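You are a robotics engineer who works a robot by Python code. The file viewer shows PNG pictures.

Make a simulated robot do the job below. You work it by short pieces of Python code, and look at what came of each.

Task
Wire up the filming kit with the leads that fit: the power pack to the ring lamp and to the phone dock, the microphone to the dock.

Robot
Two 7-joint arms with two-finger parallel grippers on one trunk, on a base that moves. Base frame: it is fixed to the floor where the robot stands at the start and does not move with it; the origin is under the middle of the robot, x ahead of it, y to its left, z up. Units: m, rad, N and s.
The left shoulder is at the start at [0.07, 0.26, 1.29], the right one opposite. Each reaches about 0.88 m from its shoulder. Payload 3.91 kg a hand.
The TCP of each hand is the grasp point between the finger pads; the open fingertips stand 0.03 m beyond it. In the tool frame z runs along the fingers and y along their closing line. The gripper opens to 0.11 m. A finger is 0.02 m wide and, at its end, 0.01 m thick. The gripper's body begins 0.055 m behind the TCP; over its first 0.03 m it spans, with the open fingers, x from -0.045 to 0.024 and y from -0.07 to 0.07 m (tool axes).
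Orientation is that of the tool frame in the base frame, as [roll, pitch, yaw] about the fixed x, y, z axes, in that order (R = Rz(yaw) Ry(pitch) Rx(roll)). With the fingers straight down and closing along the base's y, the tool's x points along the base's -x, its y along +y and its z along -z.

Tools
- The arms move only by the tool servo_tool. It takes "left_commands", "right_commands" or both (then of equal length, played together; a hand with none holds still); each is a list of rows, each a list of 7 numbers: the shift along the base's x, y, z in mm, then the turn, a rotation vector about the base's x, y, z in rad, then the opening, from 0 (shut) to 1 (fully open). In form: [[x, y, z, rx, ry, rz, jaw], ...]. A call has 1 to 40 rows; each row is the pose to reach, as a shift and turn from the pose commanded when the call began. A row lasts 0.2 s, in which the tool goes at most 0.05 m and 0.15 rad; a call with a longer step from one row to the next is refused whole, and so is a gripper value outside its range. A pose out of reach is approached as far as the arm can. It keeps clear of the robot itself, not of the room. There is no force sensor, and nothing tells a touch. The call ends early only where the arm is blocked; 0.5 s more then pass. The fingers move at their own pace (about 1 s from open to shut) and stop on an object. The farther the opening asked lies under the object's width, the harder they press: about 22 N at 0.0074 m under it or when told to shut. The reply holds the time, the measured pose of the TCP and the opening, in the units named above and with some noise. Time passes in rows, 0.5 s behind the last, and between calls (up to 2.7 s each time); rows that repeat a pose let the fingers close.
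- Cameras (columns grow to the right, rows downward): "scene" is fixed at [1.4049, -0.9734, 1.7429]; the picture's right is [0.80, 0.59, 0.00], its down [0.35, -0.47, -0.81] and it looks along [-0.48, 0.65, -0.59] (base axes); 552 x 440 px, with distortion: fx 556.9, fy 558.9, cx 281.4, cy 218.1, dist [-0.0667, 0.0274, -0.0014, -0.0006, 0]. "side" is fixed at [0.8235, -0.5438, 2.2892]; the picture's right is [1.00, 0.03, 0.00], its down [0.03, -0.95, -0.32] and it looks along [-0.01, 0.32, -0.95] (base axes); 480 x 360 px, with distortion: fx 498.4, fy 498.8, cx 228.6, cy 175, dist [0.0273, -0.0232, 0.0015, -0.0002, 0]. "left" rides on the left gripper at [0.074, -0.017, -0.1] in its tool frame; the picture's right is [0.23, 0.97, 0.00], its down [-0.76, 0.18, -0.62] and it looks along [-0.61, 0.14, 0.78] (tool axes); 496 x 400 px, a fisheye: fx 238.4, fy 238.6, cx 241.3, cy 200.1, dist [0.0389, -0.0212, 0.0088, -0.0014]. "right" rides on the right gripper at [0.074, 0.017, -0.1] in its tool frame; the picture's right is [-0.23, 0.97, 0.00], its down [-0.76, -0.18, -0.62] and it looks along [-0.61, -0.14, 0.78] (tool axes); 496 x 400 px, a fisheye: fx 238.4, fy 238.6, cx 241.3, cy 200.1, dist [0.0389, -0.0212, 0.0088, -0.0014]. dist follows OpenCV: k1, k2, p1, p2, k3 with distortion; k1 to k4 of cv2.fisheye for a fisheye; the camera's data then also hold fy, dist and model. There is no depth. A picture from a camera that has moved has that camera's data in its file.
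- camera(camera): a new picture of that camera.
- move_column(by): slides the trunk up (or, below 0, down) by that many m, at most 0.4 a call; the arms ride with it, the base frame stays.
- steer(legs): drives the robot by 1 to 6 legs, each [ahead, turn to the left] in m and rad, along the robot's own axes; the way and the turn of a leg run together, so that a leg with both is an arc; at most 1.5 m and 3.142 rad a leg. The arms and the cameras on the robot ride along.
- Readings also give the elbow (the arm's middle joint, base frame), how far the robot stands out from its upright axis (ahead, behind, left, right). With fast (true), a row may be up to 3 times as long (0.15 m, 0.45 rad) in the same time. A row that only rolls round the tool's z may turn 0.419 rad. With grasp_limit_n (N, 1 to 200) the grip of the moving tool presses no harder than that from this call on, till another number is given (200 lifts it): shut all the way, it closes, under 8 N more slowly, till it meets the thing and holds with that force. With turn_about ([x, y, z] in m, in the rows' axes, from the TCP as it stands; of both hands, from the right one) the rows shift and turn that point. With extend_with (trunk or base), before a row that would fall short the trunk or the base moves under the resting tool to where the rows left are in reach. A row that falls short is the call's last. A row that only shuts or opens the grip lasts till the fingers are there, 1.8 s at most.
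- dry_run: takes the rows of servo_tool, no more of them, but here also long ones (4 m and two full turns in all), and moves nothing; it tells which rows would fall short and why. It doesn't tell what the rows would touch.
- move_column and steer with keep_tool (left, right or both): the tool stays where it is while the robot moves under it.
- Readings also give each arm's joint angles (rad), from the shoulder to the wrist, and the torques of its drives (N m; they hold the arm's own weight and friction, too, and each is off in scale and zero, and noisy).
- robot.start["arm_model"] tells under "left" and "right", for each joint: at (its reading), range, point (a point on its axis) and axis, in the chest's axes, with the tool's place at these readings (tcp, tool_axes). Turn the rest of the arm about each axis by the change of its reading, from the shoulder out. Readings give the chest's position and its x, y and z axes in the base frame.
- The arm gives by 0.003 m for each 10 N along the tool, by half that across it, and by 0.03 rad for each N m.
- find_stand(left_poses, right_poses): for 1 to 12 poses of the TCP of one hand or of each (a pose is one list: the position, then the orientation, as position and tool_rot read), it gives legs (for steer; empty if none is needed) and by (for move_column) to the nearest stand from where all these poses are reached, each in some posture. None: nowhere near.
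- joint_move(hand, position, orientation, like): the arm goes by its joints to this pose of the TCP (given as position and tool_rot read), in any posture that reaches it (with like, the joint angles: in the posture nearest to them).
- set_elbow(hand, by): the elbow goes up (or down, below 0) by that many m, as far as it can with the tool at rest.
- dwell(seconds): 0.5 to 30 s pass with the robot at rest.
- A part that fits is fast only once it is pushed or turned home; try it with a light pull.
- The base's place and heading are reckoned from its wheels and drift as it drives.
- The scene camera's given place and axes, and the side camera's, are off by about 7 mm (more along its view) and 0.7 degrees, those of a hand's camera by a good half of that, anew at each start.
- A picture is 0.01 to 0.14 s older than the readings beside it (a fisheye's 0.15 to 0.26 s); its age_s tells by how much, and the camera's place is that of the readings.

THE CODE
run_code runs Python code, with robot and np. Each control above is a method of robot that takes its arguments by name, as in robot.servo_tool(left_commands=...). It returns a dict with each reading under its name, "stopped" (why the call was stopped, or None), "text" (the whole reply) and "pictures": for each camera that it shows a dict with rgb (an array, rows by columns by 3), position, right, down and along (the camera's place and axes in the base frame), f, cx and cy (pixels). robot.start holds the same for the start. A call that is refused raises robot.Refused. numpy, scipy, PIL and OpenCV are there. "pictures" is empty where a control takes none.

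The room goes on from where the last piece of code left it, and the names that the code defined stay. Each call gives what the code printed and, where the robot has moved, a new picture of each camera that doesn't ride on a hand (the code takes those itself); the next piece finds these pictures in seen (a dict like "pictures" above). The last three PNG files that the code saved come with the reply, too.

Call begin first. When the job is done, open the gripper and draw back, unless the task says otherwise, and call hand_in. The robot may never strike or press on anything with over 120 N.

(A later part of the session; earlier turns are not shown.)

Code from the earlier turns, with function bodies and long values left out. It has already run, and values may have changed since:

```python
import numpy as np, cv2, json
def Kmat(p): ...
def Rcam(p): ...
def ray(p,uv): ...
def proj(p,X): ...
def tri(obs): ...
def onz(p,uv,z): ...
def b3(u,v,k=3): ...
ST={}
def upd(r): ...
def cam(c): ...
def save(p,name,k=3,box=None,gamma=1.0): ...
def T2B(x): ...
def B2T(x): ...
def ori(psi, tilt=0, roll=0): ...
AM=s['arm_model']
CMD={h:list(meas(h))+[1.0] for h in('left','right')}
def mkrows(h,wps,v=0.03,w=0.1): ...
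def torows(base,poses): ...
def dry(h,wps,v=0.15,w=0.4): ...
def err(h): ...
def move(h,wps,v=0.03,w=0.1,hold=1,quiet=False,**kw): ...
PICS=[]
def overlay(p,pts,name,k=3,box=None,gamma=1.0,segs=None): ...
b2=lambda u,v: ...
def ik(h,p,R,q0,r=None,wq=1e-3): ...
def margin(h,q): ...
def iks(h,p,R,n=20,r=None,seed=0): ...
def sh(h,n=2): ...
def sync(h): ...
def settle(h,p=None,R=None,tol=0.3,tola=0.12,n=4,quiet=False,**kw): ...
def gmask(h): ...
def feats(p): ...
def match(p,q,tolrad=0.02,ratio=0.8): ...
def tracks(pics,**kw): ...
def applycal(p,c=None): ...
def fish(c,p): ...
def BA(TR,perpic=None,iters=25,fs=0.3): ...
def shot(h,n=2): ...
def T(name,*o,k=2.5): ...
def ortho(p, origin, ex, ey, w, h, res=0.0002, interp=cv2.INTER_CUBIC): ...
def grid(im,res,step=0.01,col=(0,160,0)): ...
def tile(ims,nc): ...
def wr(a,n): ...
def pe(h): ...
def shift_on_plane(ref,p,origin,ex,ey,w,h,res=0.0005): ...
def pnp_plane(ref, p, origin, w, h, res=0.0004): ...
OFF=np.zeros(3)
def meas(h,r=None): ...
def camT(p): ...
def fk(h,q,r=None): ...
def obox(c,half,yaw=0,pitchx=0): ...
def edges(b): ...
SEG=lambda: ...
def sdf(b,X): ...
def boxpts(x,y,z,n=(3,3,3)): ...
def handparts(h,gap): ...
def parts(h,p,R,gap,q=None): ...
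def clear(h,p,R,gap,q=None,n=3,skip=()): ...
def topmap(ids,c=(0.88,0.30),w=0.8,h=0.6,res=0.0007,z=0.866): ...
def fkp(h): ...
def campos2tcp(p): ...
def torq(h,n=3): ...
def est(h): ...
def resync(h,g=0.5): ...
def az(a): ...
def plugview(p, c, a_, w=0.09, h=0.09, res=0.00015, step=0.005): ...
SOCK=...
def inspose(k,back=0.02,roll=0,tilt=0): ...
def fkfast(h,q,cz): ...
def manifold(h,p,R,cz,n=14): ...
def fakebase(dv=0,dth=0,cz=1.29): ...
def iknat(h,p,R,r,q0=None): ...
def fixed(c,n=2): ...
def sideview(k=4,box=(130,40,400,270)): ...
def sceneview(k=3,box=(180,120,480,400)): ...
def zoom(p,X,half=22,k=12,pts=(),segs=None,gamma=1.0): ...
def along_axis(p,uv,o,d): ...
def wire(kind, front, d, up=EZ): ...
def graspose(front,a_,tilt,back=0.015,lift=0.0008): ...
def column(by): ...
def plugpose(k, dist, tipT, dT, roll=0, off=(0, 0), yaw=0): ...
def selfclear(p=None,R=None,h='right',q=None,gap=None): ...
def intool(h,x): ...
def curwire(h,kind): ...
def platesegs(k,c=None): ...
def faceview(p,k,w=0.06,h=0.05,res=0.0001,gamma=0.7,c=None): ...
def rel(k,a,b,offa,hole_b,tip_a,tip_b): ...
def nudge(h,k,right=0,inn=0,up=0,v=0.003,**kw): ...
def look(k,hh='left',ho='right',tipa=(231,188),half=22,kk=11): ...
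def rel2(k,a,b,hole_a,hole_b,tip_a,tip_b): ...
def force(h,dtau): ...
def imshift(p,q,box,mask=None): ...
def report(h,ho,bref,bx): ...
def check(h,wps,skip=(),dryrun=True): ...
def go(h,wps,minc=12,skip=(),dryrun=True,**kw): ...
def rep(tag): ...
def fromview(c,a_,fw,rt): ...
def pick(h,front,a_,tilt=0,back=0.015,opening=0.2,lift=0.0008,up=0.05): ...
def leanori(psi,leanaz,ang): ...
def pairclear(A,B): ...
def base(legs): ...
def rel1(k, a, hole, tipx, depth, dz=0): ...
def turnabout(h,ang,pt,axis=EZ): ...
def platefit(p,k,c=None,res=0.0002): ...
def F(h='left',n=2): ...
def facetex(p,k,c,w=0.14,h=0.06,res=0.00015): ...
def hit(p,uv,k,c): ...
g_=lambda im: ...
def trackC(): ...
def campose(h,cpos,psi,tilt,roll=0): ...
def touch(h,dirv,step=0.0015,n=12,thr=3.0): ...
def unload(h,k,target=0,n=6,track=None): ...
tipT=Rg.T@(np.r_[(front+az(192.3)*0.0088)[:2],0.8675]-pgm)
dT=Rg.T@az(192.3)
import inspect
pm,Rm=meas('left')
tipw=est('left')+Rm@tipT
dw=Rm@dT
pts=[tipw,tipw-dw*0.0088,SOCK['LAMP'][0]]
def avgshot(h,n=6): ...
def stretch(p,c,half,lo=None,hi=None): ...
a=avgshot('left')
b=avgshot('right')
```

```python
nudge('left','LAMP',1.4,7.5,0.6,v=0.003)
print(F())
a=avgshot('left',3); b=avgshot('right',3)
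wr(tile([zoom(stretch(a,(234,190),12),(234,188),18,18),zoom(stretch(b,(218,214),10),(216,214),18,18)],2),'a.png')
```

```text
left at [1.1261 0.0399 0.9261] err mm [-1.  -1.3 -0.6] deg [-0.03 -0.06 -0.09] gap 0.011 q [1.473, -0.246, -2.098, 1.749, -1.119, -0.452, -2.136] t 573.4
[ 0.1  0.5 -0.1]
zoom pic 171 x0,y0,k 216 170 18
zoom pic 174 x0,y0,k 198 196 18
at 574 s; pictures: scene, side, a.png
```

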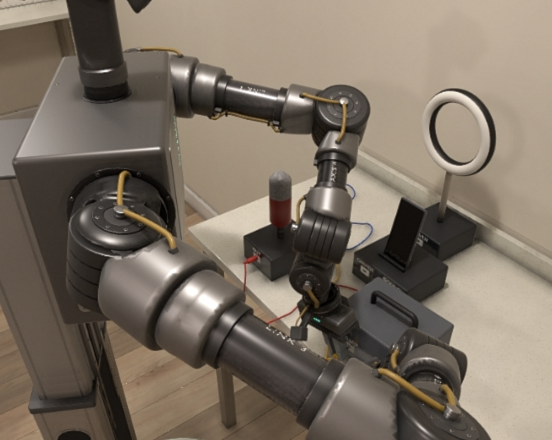

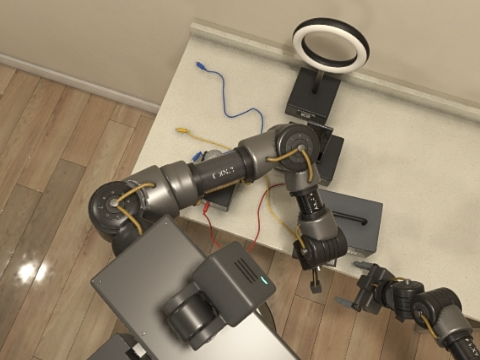

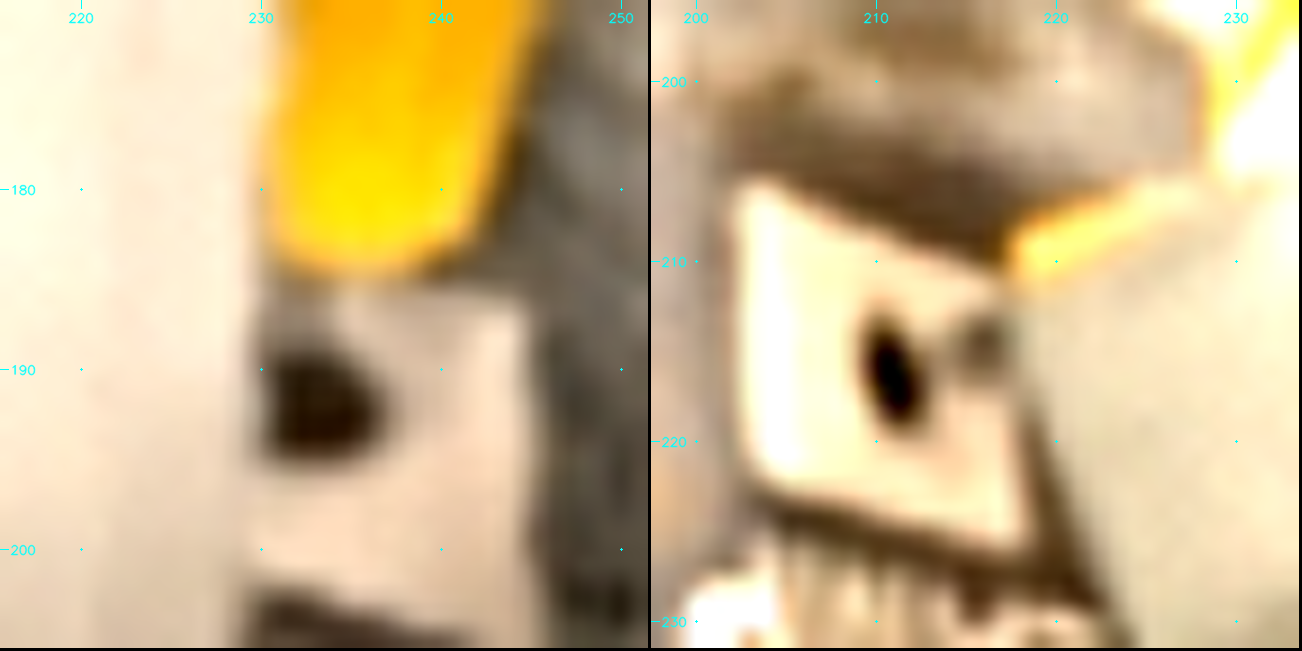

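```python
H,Tp=rel2('LAMP',a,b,(232.4,191.9),(210.9,216.2),(232.8,186.5),(213.3,215.2))
b0=b
tq0=torq('left',3)
nudge('left','LAMP',-0.2,3,0.5,v=0.002); print(F())
for i in range(3):
    nudge('left','LAMP',0,1.5,0,v=0.002,quiet=True); f=F(); print(i,f,(fkp('left')*1000).round(1))
    if f@az(95)>4.5: break
a=avgshot('left',2); b=avgshot('right',2)
wr(tile([zoom(stretch(a,(234,190),12),(234,188),18,18),zoom(stretch(b,(218,214),10),(216,214),18,18)],2),'a.png')
```

```text
hole [1.1268 0.0719 0.9019] [0.36, 0.24] tip [1.1281 0.0677 0.9015] [1.02, 0.66] 
 tip-hole: right 0.94, in -4.25, up -0.32
left at [1.1281 0.0444 0.9273] err mm [1.5 0.3 0.1] deg [-0.03 -0.06 -0.09] gap 0.011 q [1.475, -0.236, -2.1, 1.749, -1.114, -0.45, -2.147] t 576.8
[ 0.2  0.2 -0.8]
0 [-0.1 -0.2  0.3] [1126.2   44.1  926. ]
1 [2.  2.4 2.6] [1125.4   45.9  925.6]
2 [2.2 3.5 2.3] [1124.7   46.7  925.5]
zoom pic 176 x0,y0,k 216 170 18
zoom pic 178 x0,y0,k 198 196 18
at 583 s; pictures: scene, side, a.png
```

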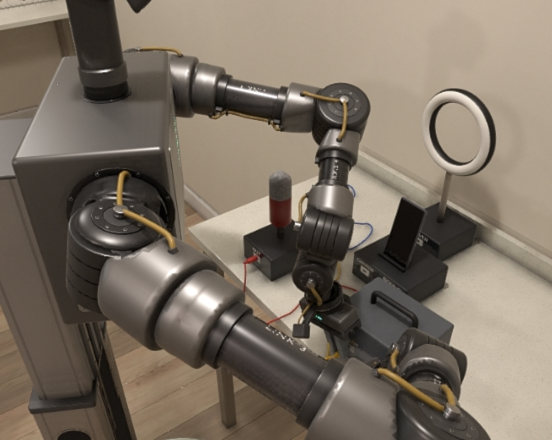

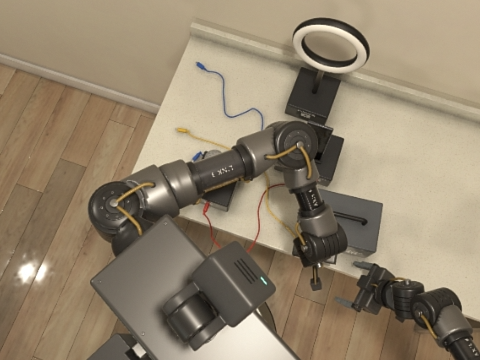

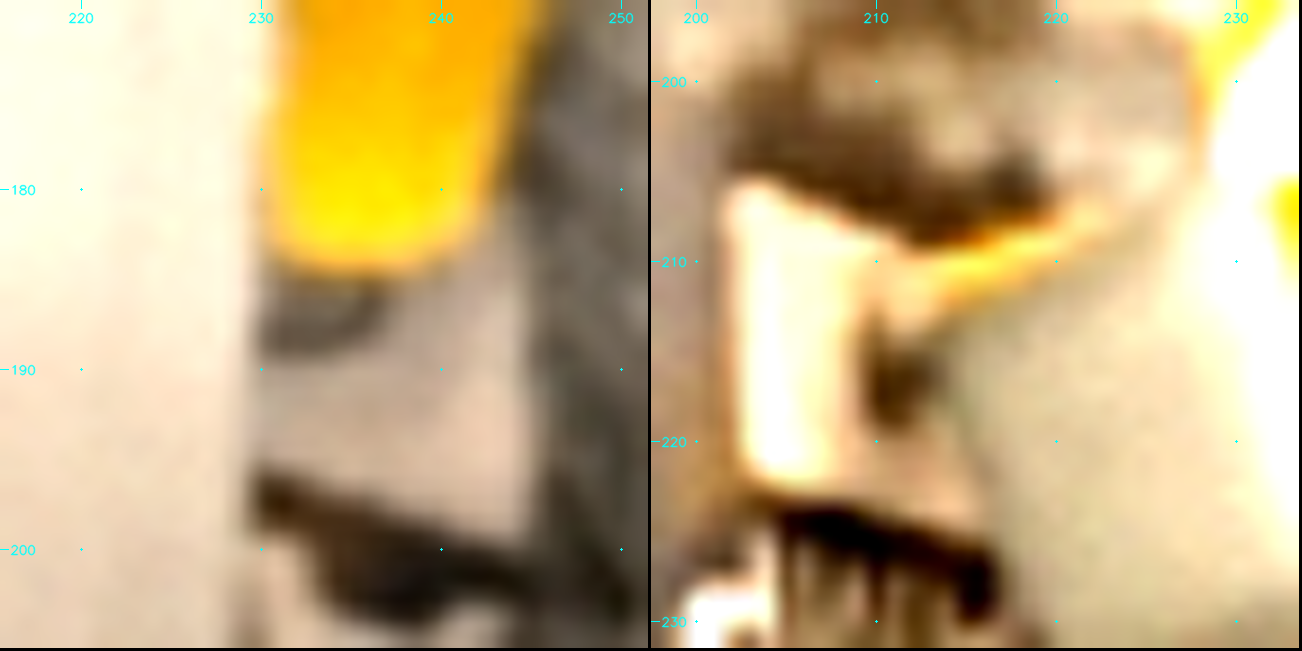

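```python
nudge('left','LAMP',-0.6,0.5,-0.6,v=0.002,quiet=True); print(F())
for i in range(8):
    nudge('left','LAMP',0,1.2,0,v=0.002,quiet=True); f=F(); b=shot('right',1); s=imshift(b0,b,(60,140,135,230))
    print(i,f,(fkp('left')*1000).round(1),(CMD['left'][0]*1000).round(1),s.round(2))
    if f@az(95)>13 or abs(s[0])>0.6: break
a=avgshot('left',2); b=avgshot('right',2)
wr(tile([zoom(stretch(a,(234,190),12),(234,188),18,18),zoom(stretch(b,(218,214),10),(216,214),18,18)],2),'a.png')
```

```text
[0.8 2.9 0.7]
0 [ 0.3  4.5 -0.2] [1124.8   46.7  926.3] [1125.5   50.3  926.6] [-0.25  0.01  1.  ]
1 [-0.4  4.8  3. ] [1124.1   48.1  926. ] [1125.4   51.4  926.6] [-0.11  0.04  1.  ]
2 [0.9 6.6 4.1] [1125.    48.8  926.4] [1125.3   52.6  926.6] [-0.29  0.    1.  ]
3 [0.  7.6 0.4] [1124.9   48.6  926.1] [1125.2   53.8  926.6] [-0.41  0.16  1.  ]
4 [0.7 8.6 1.6] [1125.    49.6  927.1] [1125.1   55.   926.6] [-0.56  0.04  0.99]
5 [-0.2  9.8  1.2] [1125.    50.6  927.6] [1125.    56.2  926.6] [-0.49  0.16  1.  ]
6 [-0.6  7.7 -0.4] [1124.9   53.3  927.4] [1124.9   57.4  926.6] [-0.47  0.04  0.99]
7 [-0.4  7.7 -0.5] [1124.9   53.3  927.4] [1124.8   58.6  926.6] [-0.48  0.03  0.99]
zoom pic 188 x0,y0,k 216 170 18
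zoom pic 190 x0,y0,k 198 196 18
at 596 s; pictures: scene, side, a.png
```

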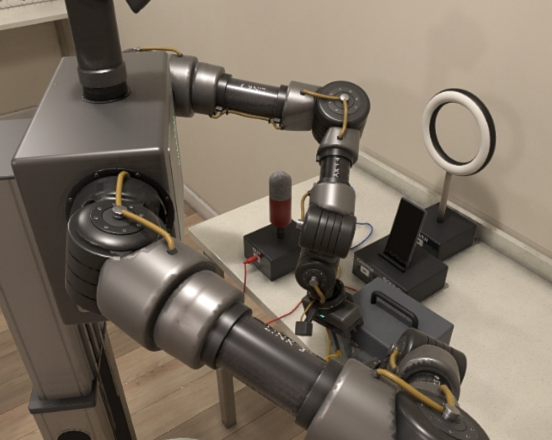

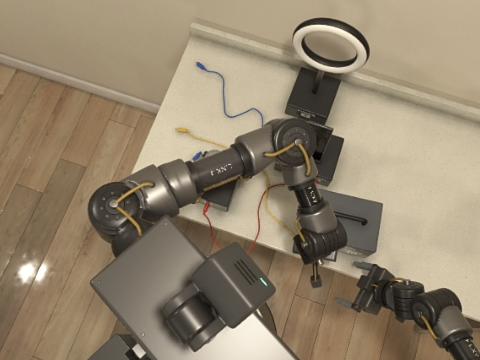

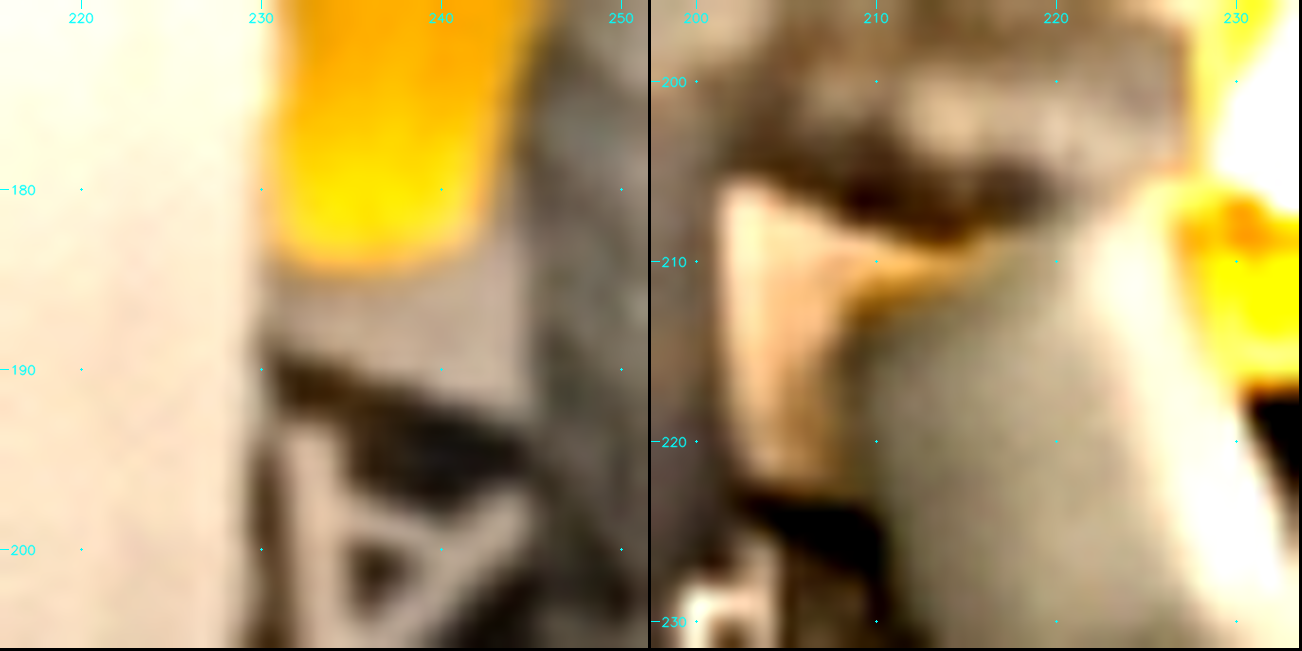

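```python
for i in range(6):
    nudge('left','LAMP',0,1.3,0,v=0.002,quiet=True); f=F(); b=shot('right',1); s=imshift(b0,b,(60,140,135,230))
    print(i,f,(fkp('left')*1000).round(1),(CMD['left'][0]*1000).round(1),s.round(2))
    if f@az(95)>13.5 or abs(s[0])>1.2: break
a1=avgshot('left',2); b1=avgshot('right',2)
unload('left','LAMP',0,n=8)
print((fkp('left')*1000).round(1))
for i in range(4):
    nudge('left','LAMP',0,-1.0,0,v=0.002,quiet=True); f=F(); print('pull',f,(fkp('left')*1000).round(1))
    if f@az(95)<-3.6: break
a=avgshot('left',2); b=avgshot('right',2)
print(imshift(a1,a,(228,186,246,212)))
wr(tile([zoom(a1,(234,188),18,12,gamma=.7),zoom(b1,(216,214),18,12,gamma=.7),zoom(a,(234,188),18,12,gamma=.7),zoom(b,(216,214),18,12,gamma=.7)],2),'a.png')
```

```text
0 [-0.3  9.   1.9] [1124.4   54.3  927.3] [1124.7   59.9  926.6] [-0.42  0.05  0.99]
1 [ 0.8 11.2  2.1] [1124.6   54.8  927.4] [1124.6   61.2  926.6] [-0.69 -0.06  0.99]
2 [ 0.6 13.5  2.1] [1123.3   55.3  926.2] [1124.4   62.5  926.6] [-0.81  0.11  0.99]
3 [-0.1 15.6  2.1] [1123.6   54.7  926.5] [1124.3   63.8  926.6] [-0.94  0.21  0.99]
force now [0.6 0.2 0. ]
[1123.9   53.6  926.6]
pull [0.4 0.2 0.1] [1123.9   53.6  926.6]
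pull [ 1.3 -2.8 -0.1] [1124.6   54.   927.2]
pull [ 1.6 -5.  -1. ] [1124.2   53.9  926.9]
[-0.18    0.5361  0.9917]
zoom pic 196 x0,y0,k 216 170 12
zoom pic 198 x0,y0,k 198 196 12
zoom pic 200 x0,y0,k 216 170 12
zoom pic 202 x0,y0,k 198 196 12
at 614 s; pictures: scene, side, a.png
```

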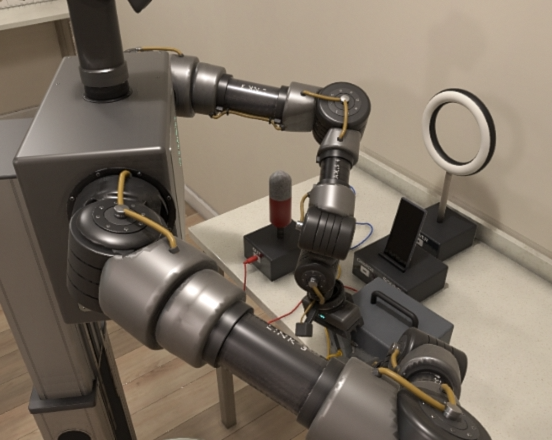

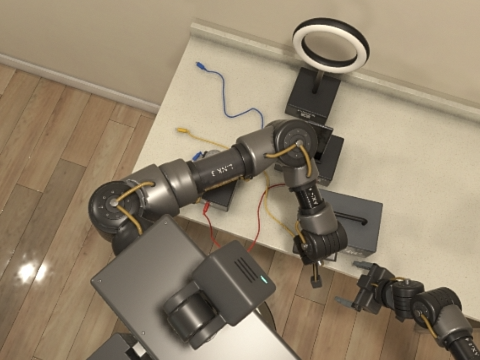

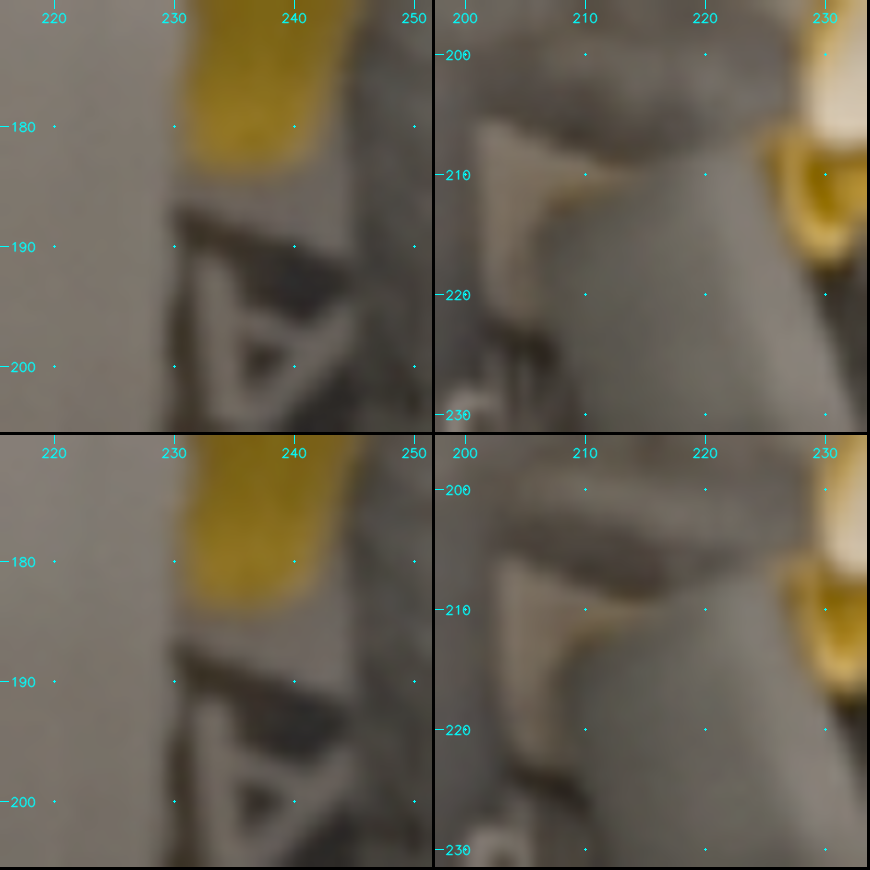

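```python
nudge('left','LAMP',0,9.0,0,v=0.003,quiet=True); print(F())
unload('left','LAMP',0,n=8)
move('left',[(None,None,0.22)],hold=3)
p=CMD['left'][0]; R=CMD['left'][1]
wp=[(p-R[:,2]*0.03-az(95)*0.004,),(p-R[:,2]*0.06-az(95)*0.012,)]
print(check('left',wp))
move('left',wp,v=0.01)
a=sh('left'); b=avgshot('right',3)
wr(tile([a['rgb'],b['rgb'],zoom(b,(222,212),25,8,gamma=.7)],3),'a.png')
```

```text
[1.2 9.8 0.3]
force now [ 2.7 -0.5  2.8]
left at [1.126  0.053  0.9266] err mm [ 0.8 -1.3  0. ] deg [-0.12  0.21  0.13] gap 0.0237 q [1.478, -0.215, -2.1, 1.738, -1.1, -0.442, -2.178] t 625.1
check [(11, 'finger', 'pack'), (24, 'body', 'pack'), (45, 'finger', 'table'), (52, 'body', 'handle')] ikerr 0.0000 q_end [ 1.6  -0.24 -2.01  1.91 -1.22 -0.38 -1.98]
   dry: every row is in reach
11
left at [1.1158 0.0301 0.9847] err mm [ 0.9 -0.8  0.3] deg [-0.11  0.1   0.11] gap 0.0237 q [1.592, -0.241, -2.004, 1.913, -1.222, -0.386, -1.976] t 627.1
zoom pic 206 x0,y0,k 197 187 8
at 628 s; pictures: scene, side, a.png
```

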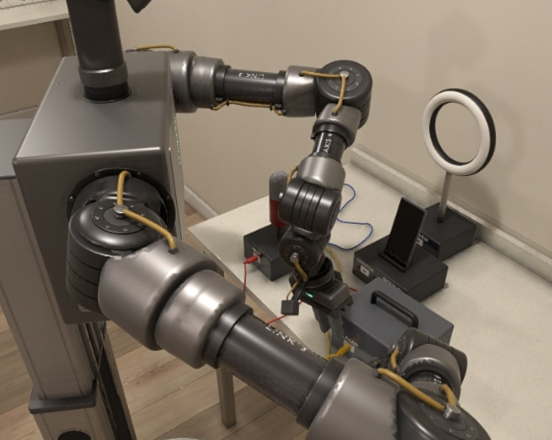

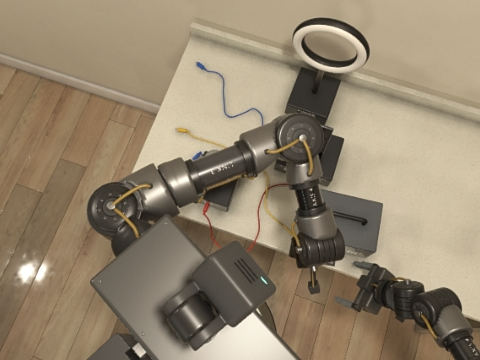

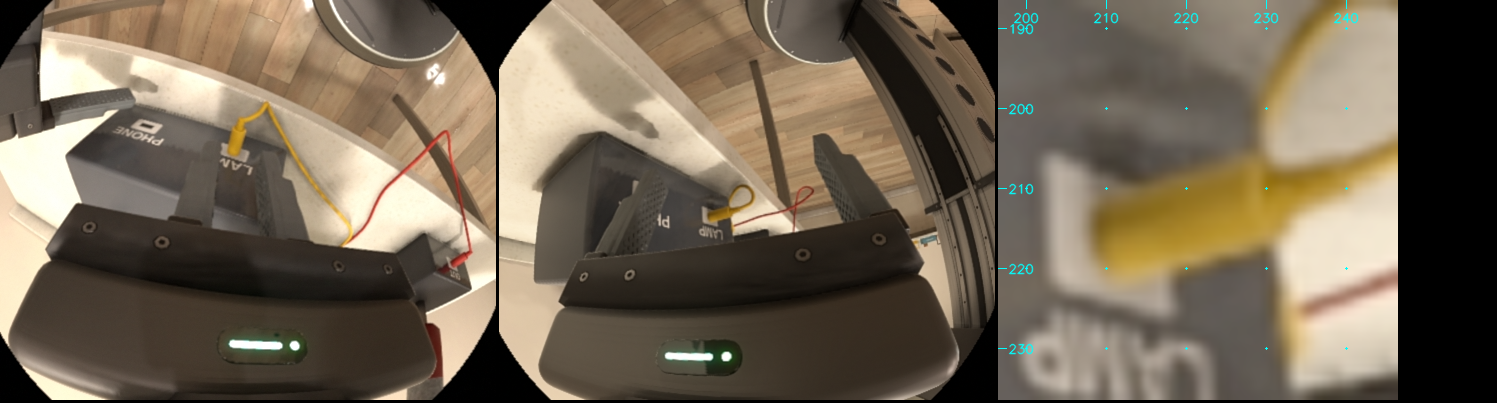

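```python
go('right',[([1.29,-0.03,1.05],),([1.33,-0.05,1.15],ori(-200,15))],v=0.03)
go('left',[([1.09,0.02,1.10],ori(100,10,-5)),([1.0,0.12,1.20],ori(130,15))],v=0.03)
a=sh('left')
wr(a['rgb'],'a.png'); wr(sideview(),'b.png')
```

```text
check [(27, 'finger', 'pack'), (47, 'body', 'pack'), (55, 'finger', 'table'), (69, 'left body', 'right body')] ikerr 0.0000 q_end [ 1.93  0.96 -1.83  2.25 -1.22  0.28  1.19]
   dry: every row is in reach
right at [ 1.3289 -0.0499  1.1489] err mm [-1.1  0.1 -1.1] deg [-0.31  0.06 -0.22] gap 0.0993 q [1.95, 0.956, -1.85, 2.258, -1.215, 0.293, 1.204] t 630.2
check [(31, 'finger', 'pack'), (90, 'finger', 'handle'), (91, 'body', 'pack'), (95, 'body', 'handle')] ikerr 0.0000 q_end [ 2.08  0.07 -1.74  2.12 -1.47  0.38 -1.55]
   dry: every row is in reach
left at [0.9996 0.1195 1.1996] err mm [-0.4 -0.5 -0.4] deg [-0.07  0.28  0.09] gap 0.0237 q [2.218, 0.031, -1.927, 2.131, -1.232, 0.41, -1.532] t 633.1
at 634 s; pictures: scene, side, a.png, b.png
```

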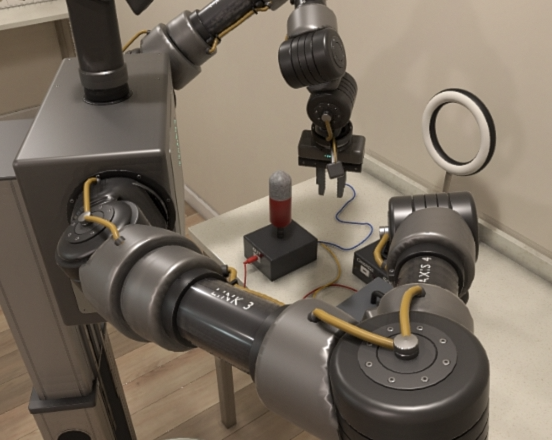

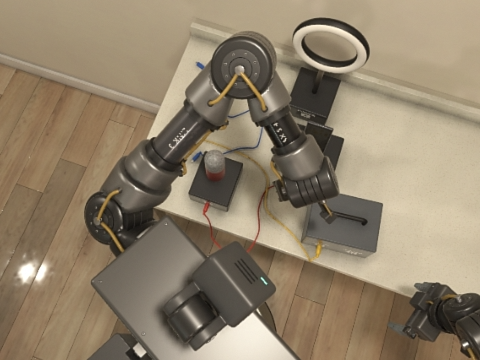

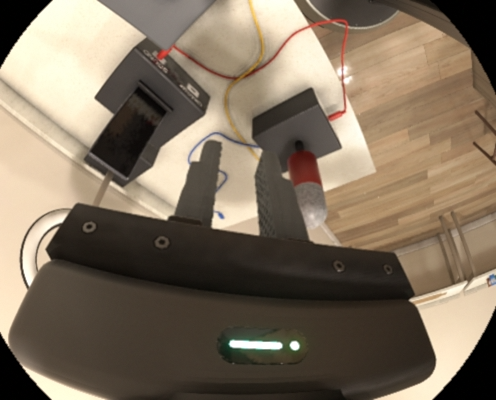

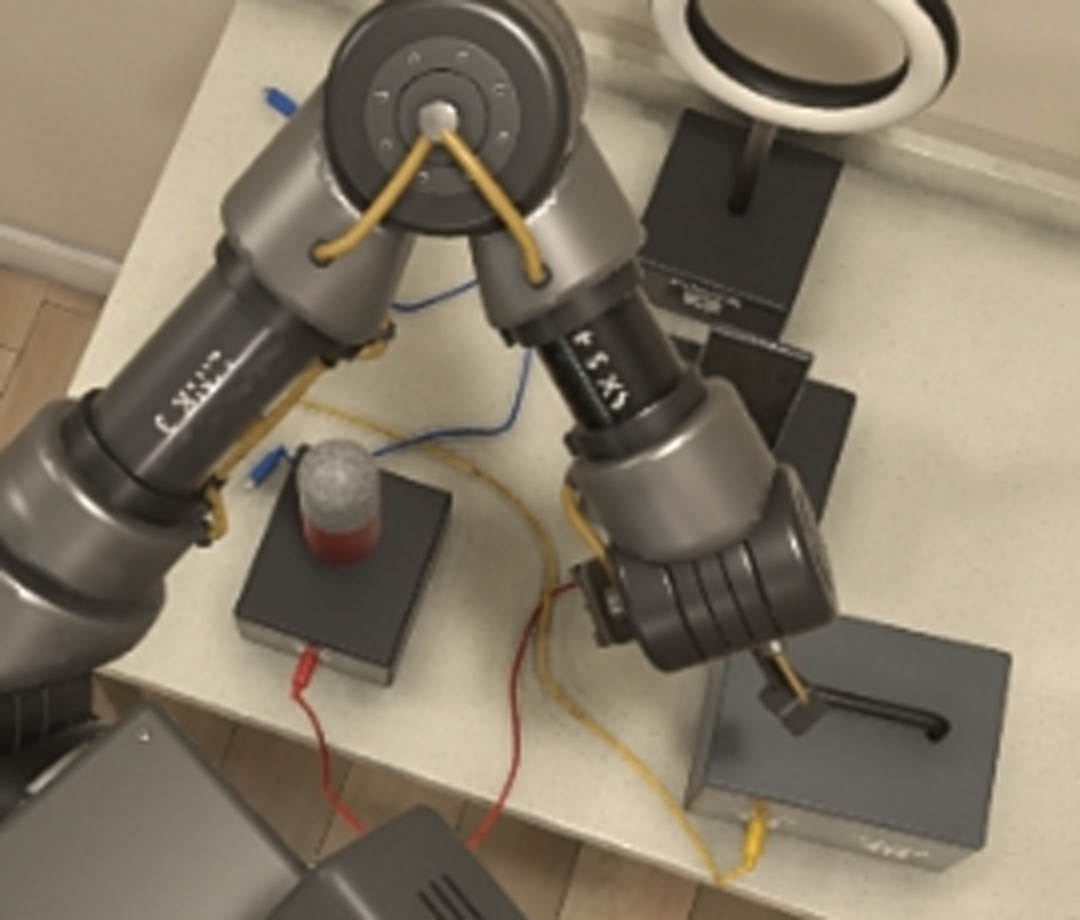

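```python
print(np.array(AM['left']['range']).round(2).tolist(),np.array(AM['right']['range']).round(2).tolist())
print(ST['robot x, y, heading'],ST['chest position'],ST['chest axes'],[ (k,v) for k,v in ST.items() if 'stand' in k or 'trunk' in k])
TH=np.radians(-17.8); RT2=np.array([[np.cos(TH),-np.sin(TH)],[np.sin(TH),np.cos(TH)]])
def baseT():
    x,y,th=ST['robot x, y, heading']; return np.r_[RT2.T@np.array([x,y]),np.degrees(th-TH)]
def fakeb(u,v,hd,cz=1.29):
    r=dict(ST); x,y=RT2@np.array([u,v]); th=np.radians(hd)+TH
    r['chest position']=[x,y,cz]; r['chest axes']=[[np.cos(th),np.sin(th),0],[-np.sin(th),np.cos(th),0],[0,0,1]]; return r
print(baseT(), fk('left',np.array(ST['left_joint angles']),fakeb(*baseT(),ST['chest position'][2]))[0][-1],fkp('left'))
```

```text
[[-1.15, 2.97], [-0.4, 2.57], [-2.57, 2.57], [0.03, 2.51], [-1.47, 1.47], [-2.01, 2.01], [-3.0, 3.0]] [[-1.15, 2.97], [-0.4, 2.57], [-2.57, 2.57], [0.03, 2.51], [-1.47, 1.47], [-2.01, 2.01], [-3.0, 3.0]]
[0.7615, -0.5372, 0.772] [0.7625, -0.5393, 1.3459] [[0.7163, 0.6978, -0.0001], [-0.6978, 0.7163, 0.0004], [0.0004, -0.0002, 1.0]] [('trunk travel left (down, up)', [-0.855, 0.085]), ('stands out', [0.477, 0.284, 0.326, 0.625])]
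[ 0.8893 -0.2787 62.0323] [0.9987 0.1209 1.1995] [1.0001 0.1193 1.1995]
at 634 s; pictures: none, as the robot has not moved
```

```python
def wrap(q):
    q=q.copy(); q[6]=(q[6]+np.pi)%(2*np.pi)-np.pi; return q
def nat(h,p,R,r):
    best=None
    for q7 in (-2.0,1.5):
        q,e=iknat(h,np.array(p),R,r,np.array([1.7,0.3,-2.1,1.7,-1.15,0.0,q7])); q=wrap(q); m=margin(h,q).min()
        if e<0.002: return q,round(float(m),2)
    return q,-9
def tk(tilt,ext=0.026,depth=0.026):
    t=np.radians(tilt); d=np.array([-np.cos(t),0,np.sin(t)]); return np.array([0,0,depth])+d*ext,d
tC,dC=tk(15)
pC,RC=plugpose('CHARGE',0.0,tC,dC)
Rb=leanori(180,180,40); pb=np.array([0.96,0.412,0.908])-Rb[:,2]*0.03
pP,RP=graspose([0.59,0.52,0],165,-10,-0.002)
for hd in (62,75,90,105,120,135):
  for (u,v) in ((0.889,-0.279),(0.945,-0.173),(0.8,-0.2),(0.7,-0.2),(0.6,-0.2)):
    r=fakeb(u,v,hd,1.30)
    q1,m1=nat('right',pC,RC,r); q2,m2=nat('left',pb,Rb,r); q3,m3=nat('left',pP,RP,r); q4,m4=nat('right',pP,RP,r); q5,m5=nat('left',pC,RC,r)
    print(hd,u,v,'R@CH',m1,q1.round(1).tolist(),'Lbrace',m2,'LpickC',m3,'RpickC',m4,'L@CH',m5)
```

```text
62 0.889 -0.279 R@CH 0.01 [1.5, -0.4, -2.0, 1.2, -1.0, -0.1, 2.7] Lbrace 0.84 LpickC 0.01 RpickC -9 L@CH 0.29
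62 0.945 -0.173 R@CH -0.12 [1.6, -0.5, -2.0, 1.6, -1.1, -0.3, -3.1] Lbrace 0.67 LpickC 0.07 RpickC -9 L@CH 0.2
62 0.8 -0.2 R@CH 0.13 [1.6, -0.1, -2.0, 1.7, -1.1, -0.3, 2.9] Lbrace 0.84 LpickC 0.34 RpickC -9 L@CH 0.28
62 0.7 -0.2 R@CH 0.36 [1.6, 0.2, -2.0, 1.8, -1.0, -0.3, 2.6] Lbrace 0.82 LpickC 0.48 RpickC -9 L@CH 0.1
62 0.6 -0.2 R@CH 0.48 [1.5, 0.4, -2.0, 1.7, -1.0, -0.3, 2.4] Lbrace 0.51 LpickC 0.47 RpickC -9 L@CH -0.24
75 0.889 -0.279 R@CH 0.04 [1.6, -0.1, -2.0, 1.5, -1.1, -0.2, 3.0] Lbrace 0.77 LpickC -9 RpickC -9 L@CH 0.23
75 0.945 -0.173 R@CH 0.11 [1.6, -0.3, -2.1, 1.8, -1.1, -0.3, -2.9] Lbrace 0.84 LpickC -0.02 RpickC -9 L@CH 0.27
75 0.8 -0.2 R@CH -0.09 [1.6, 0.1, -2.1, 2.0, -1.1, -0.4, 3.1] Lbrace 0.72 LpickC 0.19 RpickC -9 L@CH 0.08
75 0.7 -0.2 R@CH 0.19 [1.6, 0.4, -2.0, 2.0, -1.1, -0.4, 2.8] Lbrace 0.43 LpickC 0.31 RpickC -9 L@CH -0.18
75 0.6 -0.2 R@CH 0.46 [1.6, 0.7, -2.0, 1.9, -1.0, -0.4, 2.5] Lbrace -9 LpickC 0.21 RpickC -9 L@CH -0.83
90 0.889 -0.279 R@CH -0.08 [1.6, 0.2, -2.1, 1.8, -1.1, -0.3, -3.1] Lbrace 0.15 LpickC -9 RpickC -9 L@CH -0.03
90 0.945 -0.173 R@CH 0.29 [1.6, -0.1, -2.1, 2.1, -1.2, -0.4, -2.6] Lbrace 0.7 LpickC -0.2 RpickC -9 L@CH 0.13
90 0.8 -0.2 R@CH 0.06 [1.6, 0.4, -2.1, 2.2, -1.2, -0.5, -2.9] Lbrace 0.25 LpickC -9 RpickC -9 L@CH -0.19
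90 0.7 -0.2 R@CH 0.02 [1.6, 0.7, -2.1, 2.2, -1.1, -0.6, 3.0] Lbrace -9 LpickC -9 RpickC -9 L@CH -0.6
90 0.6 -0.2 R@CH 0.34 [1.5, 1.1, -2.0, 2.2, -1.0, -0.5, 2.5] Lbrace -9 LpickC -9 RpickC -9 L@CH -9
105 0.889 -0.279 R@CH 0.14 [1.6, 0.5, -2.1, 2.1, -1.2, -0.5, -2.9] Lbrace -9 LpickC -9 RpickC -9 L@CH -0.23
105 0.945 -0.173 R@CH 0.23 [1.6, 0.1, -2.2, 2.3, -1.2, -0.5, -2.3] Lbrace 0.23 LpickC -9 RpickC -9 L@CH -0.07
105 0.8 -0.2 R@CH 0.08 [1.6, 0.6, -2.2, 2.4, -1.3, -0.7, -2.7] Lbrace -9 LpickC -9 RpickC -9 L@CH -0.46
105 0.7 -0.2 R@CH -0.07 [1.5, 1.1, -2.1, 2.4, -1.2, -0.7, 3.1] Lbrace -9 LpickC -9 RpickC -9 L@CH -1.21
105 0.6 -0.2 R@CH 0.19 [1.5, 1.5, -2.1, 2.3, -1.0, -0.6, 2.5] Lbrace -9 LpickC -9 RpickC -9 L@CH -9
120 0.889 -0.279 R@CH 0.19 [1.6, 0.8, -2.2, 2.3, -1.2, -0.6, -2.7] Lbrace -9 LpickC -9 RpickC -9 L@CH -0.66
120 0.945 -0.173 R@CH -0.0 [1.6, 0.2, -2.3, 2.5, -1.3, -0.7, -1.8] Lbrace -9 LpickC -9 RpickC -9 L@CH -0.28
120 0.8 -0.2 R@CH -0.12 [1.5, 0.8, -2.3, 2.6, -1.4, -0.9, -2.4] Lbrace -9 LpickC -9 RpickC -9 L@CH -0.83
120 0.7 -0.2 R@CH -0.03 [1.4, 1.6, -2.1, 2.5, -1.0, -0.8, 2.9] Lbrace -9 LpickC -9 RpickC -0.42 L@CH -9
120 0.6 -0.2 R@CH -0.89 [1.3, 0.7, -3.5, 2.4, -1.9, -2.1, -1.1] Lbrace -9 LpickC -9 RpickC 0.21 L@CH -9
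135 0.889 -0.279 R@CH 0.01 [1.5, 1.1, -2.2, 2.5, -1.3, -0.8, -2.6] Lbrace -9 LpickC -9 RpickC -9 L@CH -9
135 0.945 -0.173 R@CH -0.22 [1.5, -0.0, -2.8, 2.7, -1.4, -1.0, -1.1] Lbrace -9 LpickC -9 RpickC -9 L@CH -0.5
135 0.8 -0.2 R@CH -1.38 [0.9, 0.6, -0.8, 3.9, -2.1, 0.7, -1.1] Lbrace -9 LpickC -9 RpickC -0.26 L@CH -1.28
135 0.7 -0.2 R@CH -1.61 [3.4, 1.5, -2.0, 4.1, -0.4, 0.6, -1.0] Lbrace -9 LpickC -9 RpickC 0.25 L@CH -9
135 0.6 -0.2 R@CH -1.84 [3.0, 1.5, -2.0, 4.4, -0.8, 0.3, -1.0] Lbrace -9 LpickC -9 RpickC 0.28 L@CH -9
at 634 s; pictures: none, as the robot has not moved
```

```python
s=fixed('scene')
wr(overlay(s,[],None,4,(150,260,330,440)),'a.png')
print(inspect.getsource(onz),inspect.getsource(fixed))
for px in [(222,420),(229,427),(236,420)]: print(px,onz(s,px,0.0))
p=PICS[206]; bt=baseT()
circ=lambda r,z:[np.array([bt[0]+r*np.cos(t),bt[1]+r*np.sin(t),z]) for t in np.linspace(0,2*np.pi,90)]
wr(overlay(p,circ(0.284,0.05)+circ(0.284,0.25),None,2,(0,0,496,400)),'b.png')
```

```text
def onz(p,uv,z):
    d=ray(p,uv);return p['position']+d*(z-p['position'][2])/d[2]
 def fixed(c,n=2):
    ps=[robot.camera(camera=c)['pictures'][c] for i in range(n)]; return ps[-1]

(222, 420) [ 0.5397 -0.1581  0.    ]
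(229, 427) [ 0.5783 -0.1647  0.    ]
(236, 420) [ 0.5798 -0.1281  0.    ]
at 634 s; pictures: a.png, b.png
```

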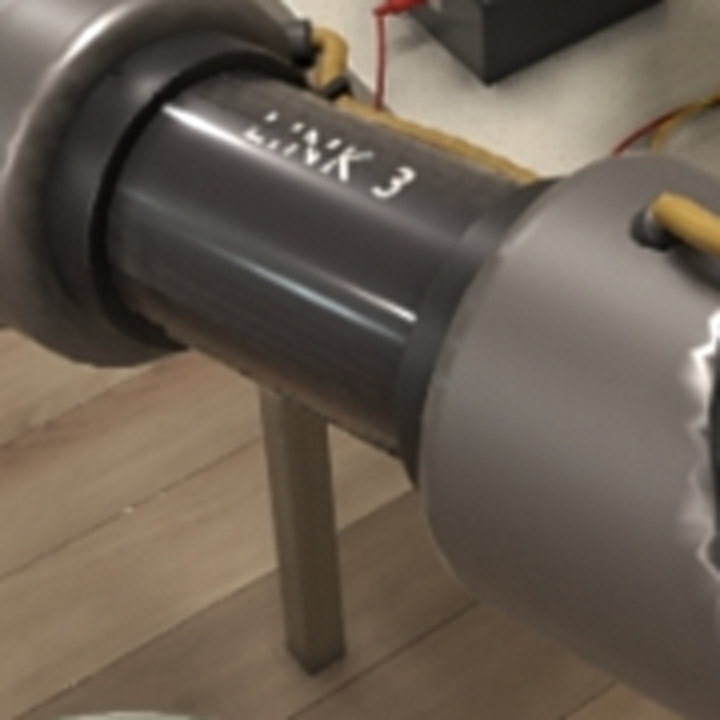

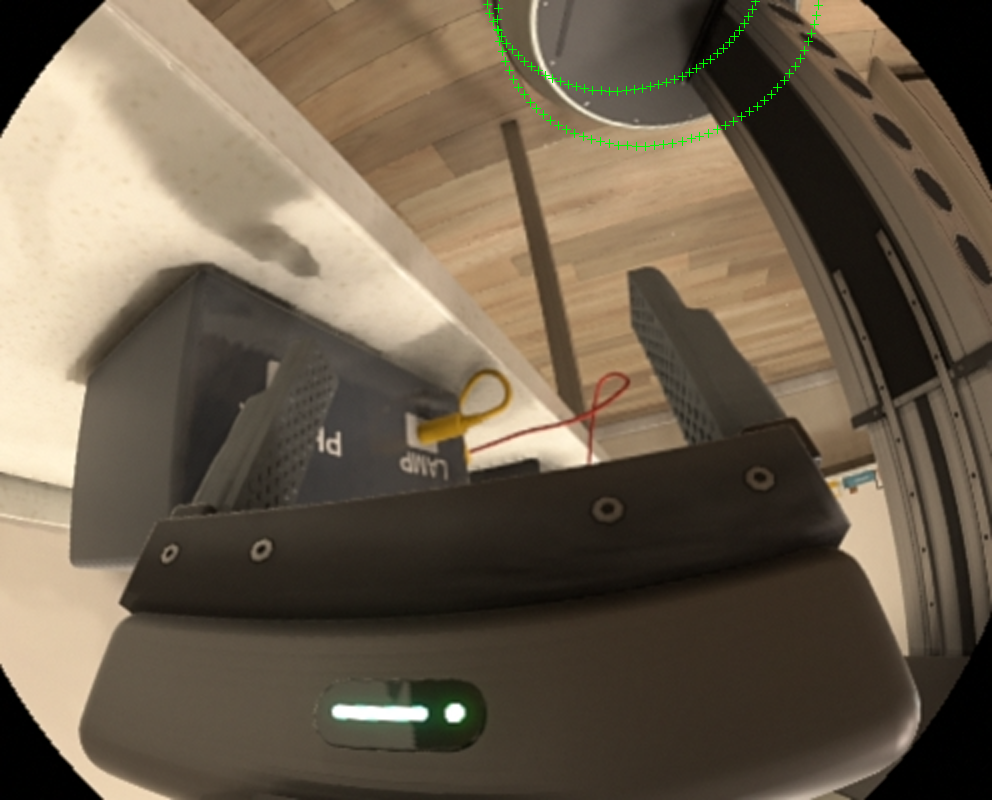

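```python
print(onz(PICS[206],(255,61),0.0),onz(PICS[206],(251,62),0.0),onz(PICS[206],(259,60),0.0))
for z in (0.1,0.2,0.25,0.3):
    X=np.array([onz(PICS[206],px,z)[:2] for px in [(266,8),(272,32),(290,54),(320,64),(355,60)]])
    print(z,np.linalg.norm(X-bt[:2],axis=1).round(3))
tA,dA=tk(15,0.03)
pPH,RPH=plugpose('PHONE',0.0,tA,dA)
pPW,RPW=plugpose('POWER',0.0,np.array([-0.0248,0,0.027]),np.array([-1.,0,0]),roll=-40)
pA,RA=graspose([0.68,0.195,0],245,-10,-0.002)
pY,RY=graspose([0.615,0.263,0],188,0,0.015)
RbL=leanori(0,0,30); pbL=np.array([1.02,0.595,0.91])-RbL[:,2]*0.03
for hd in (35,45,55,62):
  for (u,v) in ((0.80,-0.2),(0.76,-0.23),(0.72,-0.25),(0.66,-0.27)):
    r=fakeb(u,v,hd,1.30); out=[]
    for nm,h,p,R in (('R@CH','right',pC,RC),('Lbr','left',pb,Rb),('LpC','left',pP,RP),('R@PH','right',pPH,RPH),('L@PW','left',pPW,RPW),('LpA','left',pA,RA),('LpY','left',pY,RY),('RbrL','right',pbL,RbL)):
        q,m=nat(h,p,R,r); out.append('%s %.2f/%.1f'%(nm,m,q[6]))
    print(hd,u,v,'leg %.2f'%np.hypot(u-0.6,v-0.05),' '.join(out))
```

```text
[0.5911 0.0748 0.    ] [0.5941 0.0947 0.    ] [0.5883 0.0547 0.    ]
0.1 [0.211 0.249 0.31  0.366 0.409]
0.2 [0.221 0.229 0.254 0.279 0.305]
0.25 [0.23  0.226 0.231 0.238 0.253]
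0.3 [0.242 0.227 0.214 0.201 0.202]
35 0.8 -0.2 leg 0.32 R@CH -0.17/2.4 Lbr 0.55/-1.8 LpC 0.28/-2.7 R@PH 0.49/2.0 L@PW 0.14/2.9 LpA -1.08/1.1 LpY -0.82/1.2 RbrL -9.00/-1.8
35 0.76 -0.23 leg 0.32 R@CH -0.17/2.2 Lbr 0.70/-1.8 LpC 0.35/-2.6 R@PH 0.51/1.9 L@PW 0.12/2.9 LpA -0.28/1.3 LpY 0.16/-1.5 RbrL -9.00/-1.8
35 0.72 -0.25 leg 0.32 R@CH -0.17/2.1 Lbr 0.76/-1.8 LpC 0.40/-2.6 R@PH 0.53/1.8 L@PW 0.11/2.9 LpA -0.07/0.3 LpY 0.21/-1.4 RbrL -9.00/-1.8
35 0.66 -0.27 leg 0.33 R@CH -0.27/1.7 Lbr 0.80/-1.8 LpC 0.46/-2.5 R@PH 0.53/1.6 L@PW 0.11/2.9 LpA 0.03/0.4 LpY 0.29/-1.3 RbrL -9.00/-1.9
45 0.8 -0.2 leg 0.32 R@CH 0.01/2.6 Lbr 0.67/-1.8 LpC 0.35/-2.6 R@PH 0.48/2.1 L@PW 0.15/2.9 LpA -0.14/0.5 LpY 0.13/-1.5 RbrL -9.00/-1.8
45 0.76 -0.23 leg 0.32 R@CH 0.04/2.4 Lbr 0.80/-1.8 LpC 0.38/-2.6 R@PH 0.51/2.0 L@PW 0.15/2.9 LpA -0.07/0.3 LpY 0.21/-1.4 RbrL -9.00/-1.8
45 0.72 -0.25 leg 0.32 R@CH 0.07/2.3 Lbr 0.82/-1.8 LpC 0.40/-2.6 R@PH 0.53/1.9 L@PW 0.15/2.8 LpA 0.01/0.3 LpY 0.28/-1.3 RbrL -9.00/-1.8
45 0.66 -0.27 leg 0.33 R@CH 0.11/2.1 Lbr 0.84/-1.8 LpC 0.44/-2.6 R@PH 0.54/1.7 L@PW 0.17/2.8 LpA 0.14/0.3 LpY 0.38/-1.3 RbrL -9.00/-1.9
55 0.8 -0.2 leg 0.32 R@CH 0.19/2.8 Lbr 0.82/-1.8 LpC 0.36/-2.6 R@PH 0.37/2.2 L@PW 0.18/2.8 LpA -0.08/0.4 LpY 0.20/-1.4 RbrL -9.00/-1.8
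55 0.76 -0.23 leg 0.32 R@CH 0.25/2.6 Lbr 0.84/-1.8 LpC 0.36/-2.6 R@PH 0.50/2.1 L@PW 0.20/2.8 LpA 0.03/0.2 LpY 0.30/-1.4 RbrL -9.00/-1.8
55 0.72 -0.25 leg 0.32 R@CH 0.30/2.5 Lbr 0.84/-1.9 LpC 0.36/-2.6 R@PH 0.53/1.9 L@PW 0.22/2.8 LpA 0.13/0.2 LpY 0.37/-1.3 RbrL -9.00/-1.8
55 0.66 -0.27 leg 0.33 R@CH 0.37/2.3 Lbr 0.84/-1.9 LpC 0.34/-2.7 R@PH 0.55/1.8 L@PW 0.28/2.7 LpA 0.28/0.2 LpY 0.38/-1.3 RbrL -9.00/-1.9
62 0.8 -0.2 leg 0.32 R@CH 0.13/2.9 Lbr 0.84/-1.9 LpC 0.34/-2.7 R@PH 0.26/2.3 L@PW 0.21/2.8 LpA -0.01/0.3 LpY 0.27/-1.4 RbrL -9.00/-1.8
62 0.76 -0.23 leg 0.32 R@CH 0.30/2.7 Lbr 0.85/-1.9 LpC 0.31/-2.7 R@PH 0.42/2.1 L@PW 0.25/2.8 LpA 0.11/0.2 LpY 0.37/-1.4 RbrL -9.00/-1.8
62 0.72 -0.25 leg 0.32 R@CH 0.44/2.6 Lbr 0.82/-1.9 LpC 0.27/-2.7 R@PH 0.53/2.0 L@PW 0.29/2.7 LpA 0.22/0.1 LpY 0.37/-1.4 RbrL -9.00/-1.8
62 0.66 -0.27 leg 0.33 R@CH 0.48/2.4 Lbr 0.59/-2.0 LpC 0.25/-2.7 R@PH 0.56/1.8 L@PW 0.12/2.7 LpA 0.33/0.1 LpY 0.38/-1.3 RbrL -9.00/-1.9
at 634 s; pictures: none, as the robot has not moved
```

```python
go('right',[([1.33,-0.05,1.21],)],v=0.03)
go('left',[([1.02,0.13,1.23],)],v=0.03)
base([[0,np.radians(-32)],[-0.195,0],[0,np.radians(60)],[0.127,0],[0,np.radians(-28)]])
print(baseT(),OFF)
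wr(sideview(),'b.png')
```

```text
check [(203, 'finger', 'pack'), (211, 'left cam', 'right body'), (223, 'finger', 'handle'), (278, 'finger', 'table')] ikerr 0.0000 q_end [ 2.08  0.95 -1.8   2.25 -1.28  0.45  1.23]
   dry: every row is in reach
right at [ 1.3292 -0.0508  1.2073] err mm [-0.8 -0.8 -2.7] deg [-0.16  0.13 -0.13] gap 0.0993 q [2.107, 0.951, -1.831, 2.251, -1.258, 0.452, 1.236] t 634.8
check [(179, 'finger', 'micbody'), (197, 'finger', 'handle'), (200, 'right body', 'left cam'), (204, 'body', 'micbody')] ikerr 0.0000 q_end [ 2.27  0.02 -1.92  2.02 -1.26  0.49 -1.64]
   dry: every row is in reach
left at [1.0203 0.132  1.2297] err mm [ 0.3  2.  -0.3] deg [-0.11  0.24  0.09] gap 0.0237 q [2.321, 0.0, -1.984, 2.019, -1.176, 0.515, -1.634] t 635.9
[0.6147, -0.4659, 0.738] [0.6142, -0.4669, 1.345]
left [0.8689 0.15   1.2302] 128.1
right [ 1.1701 -0.041   1.2085] 158.1
[ 0.7277 -0.2557 60.0843] [0. 0. 0.]
at 646 s; pictures: scene, side, b.png
```

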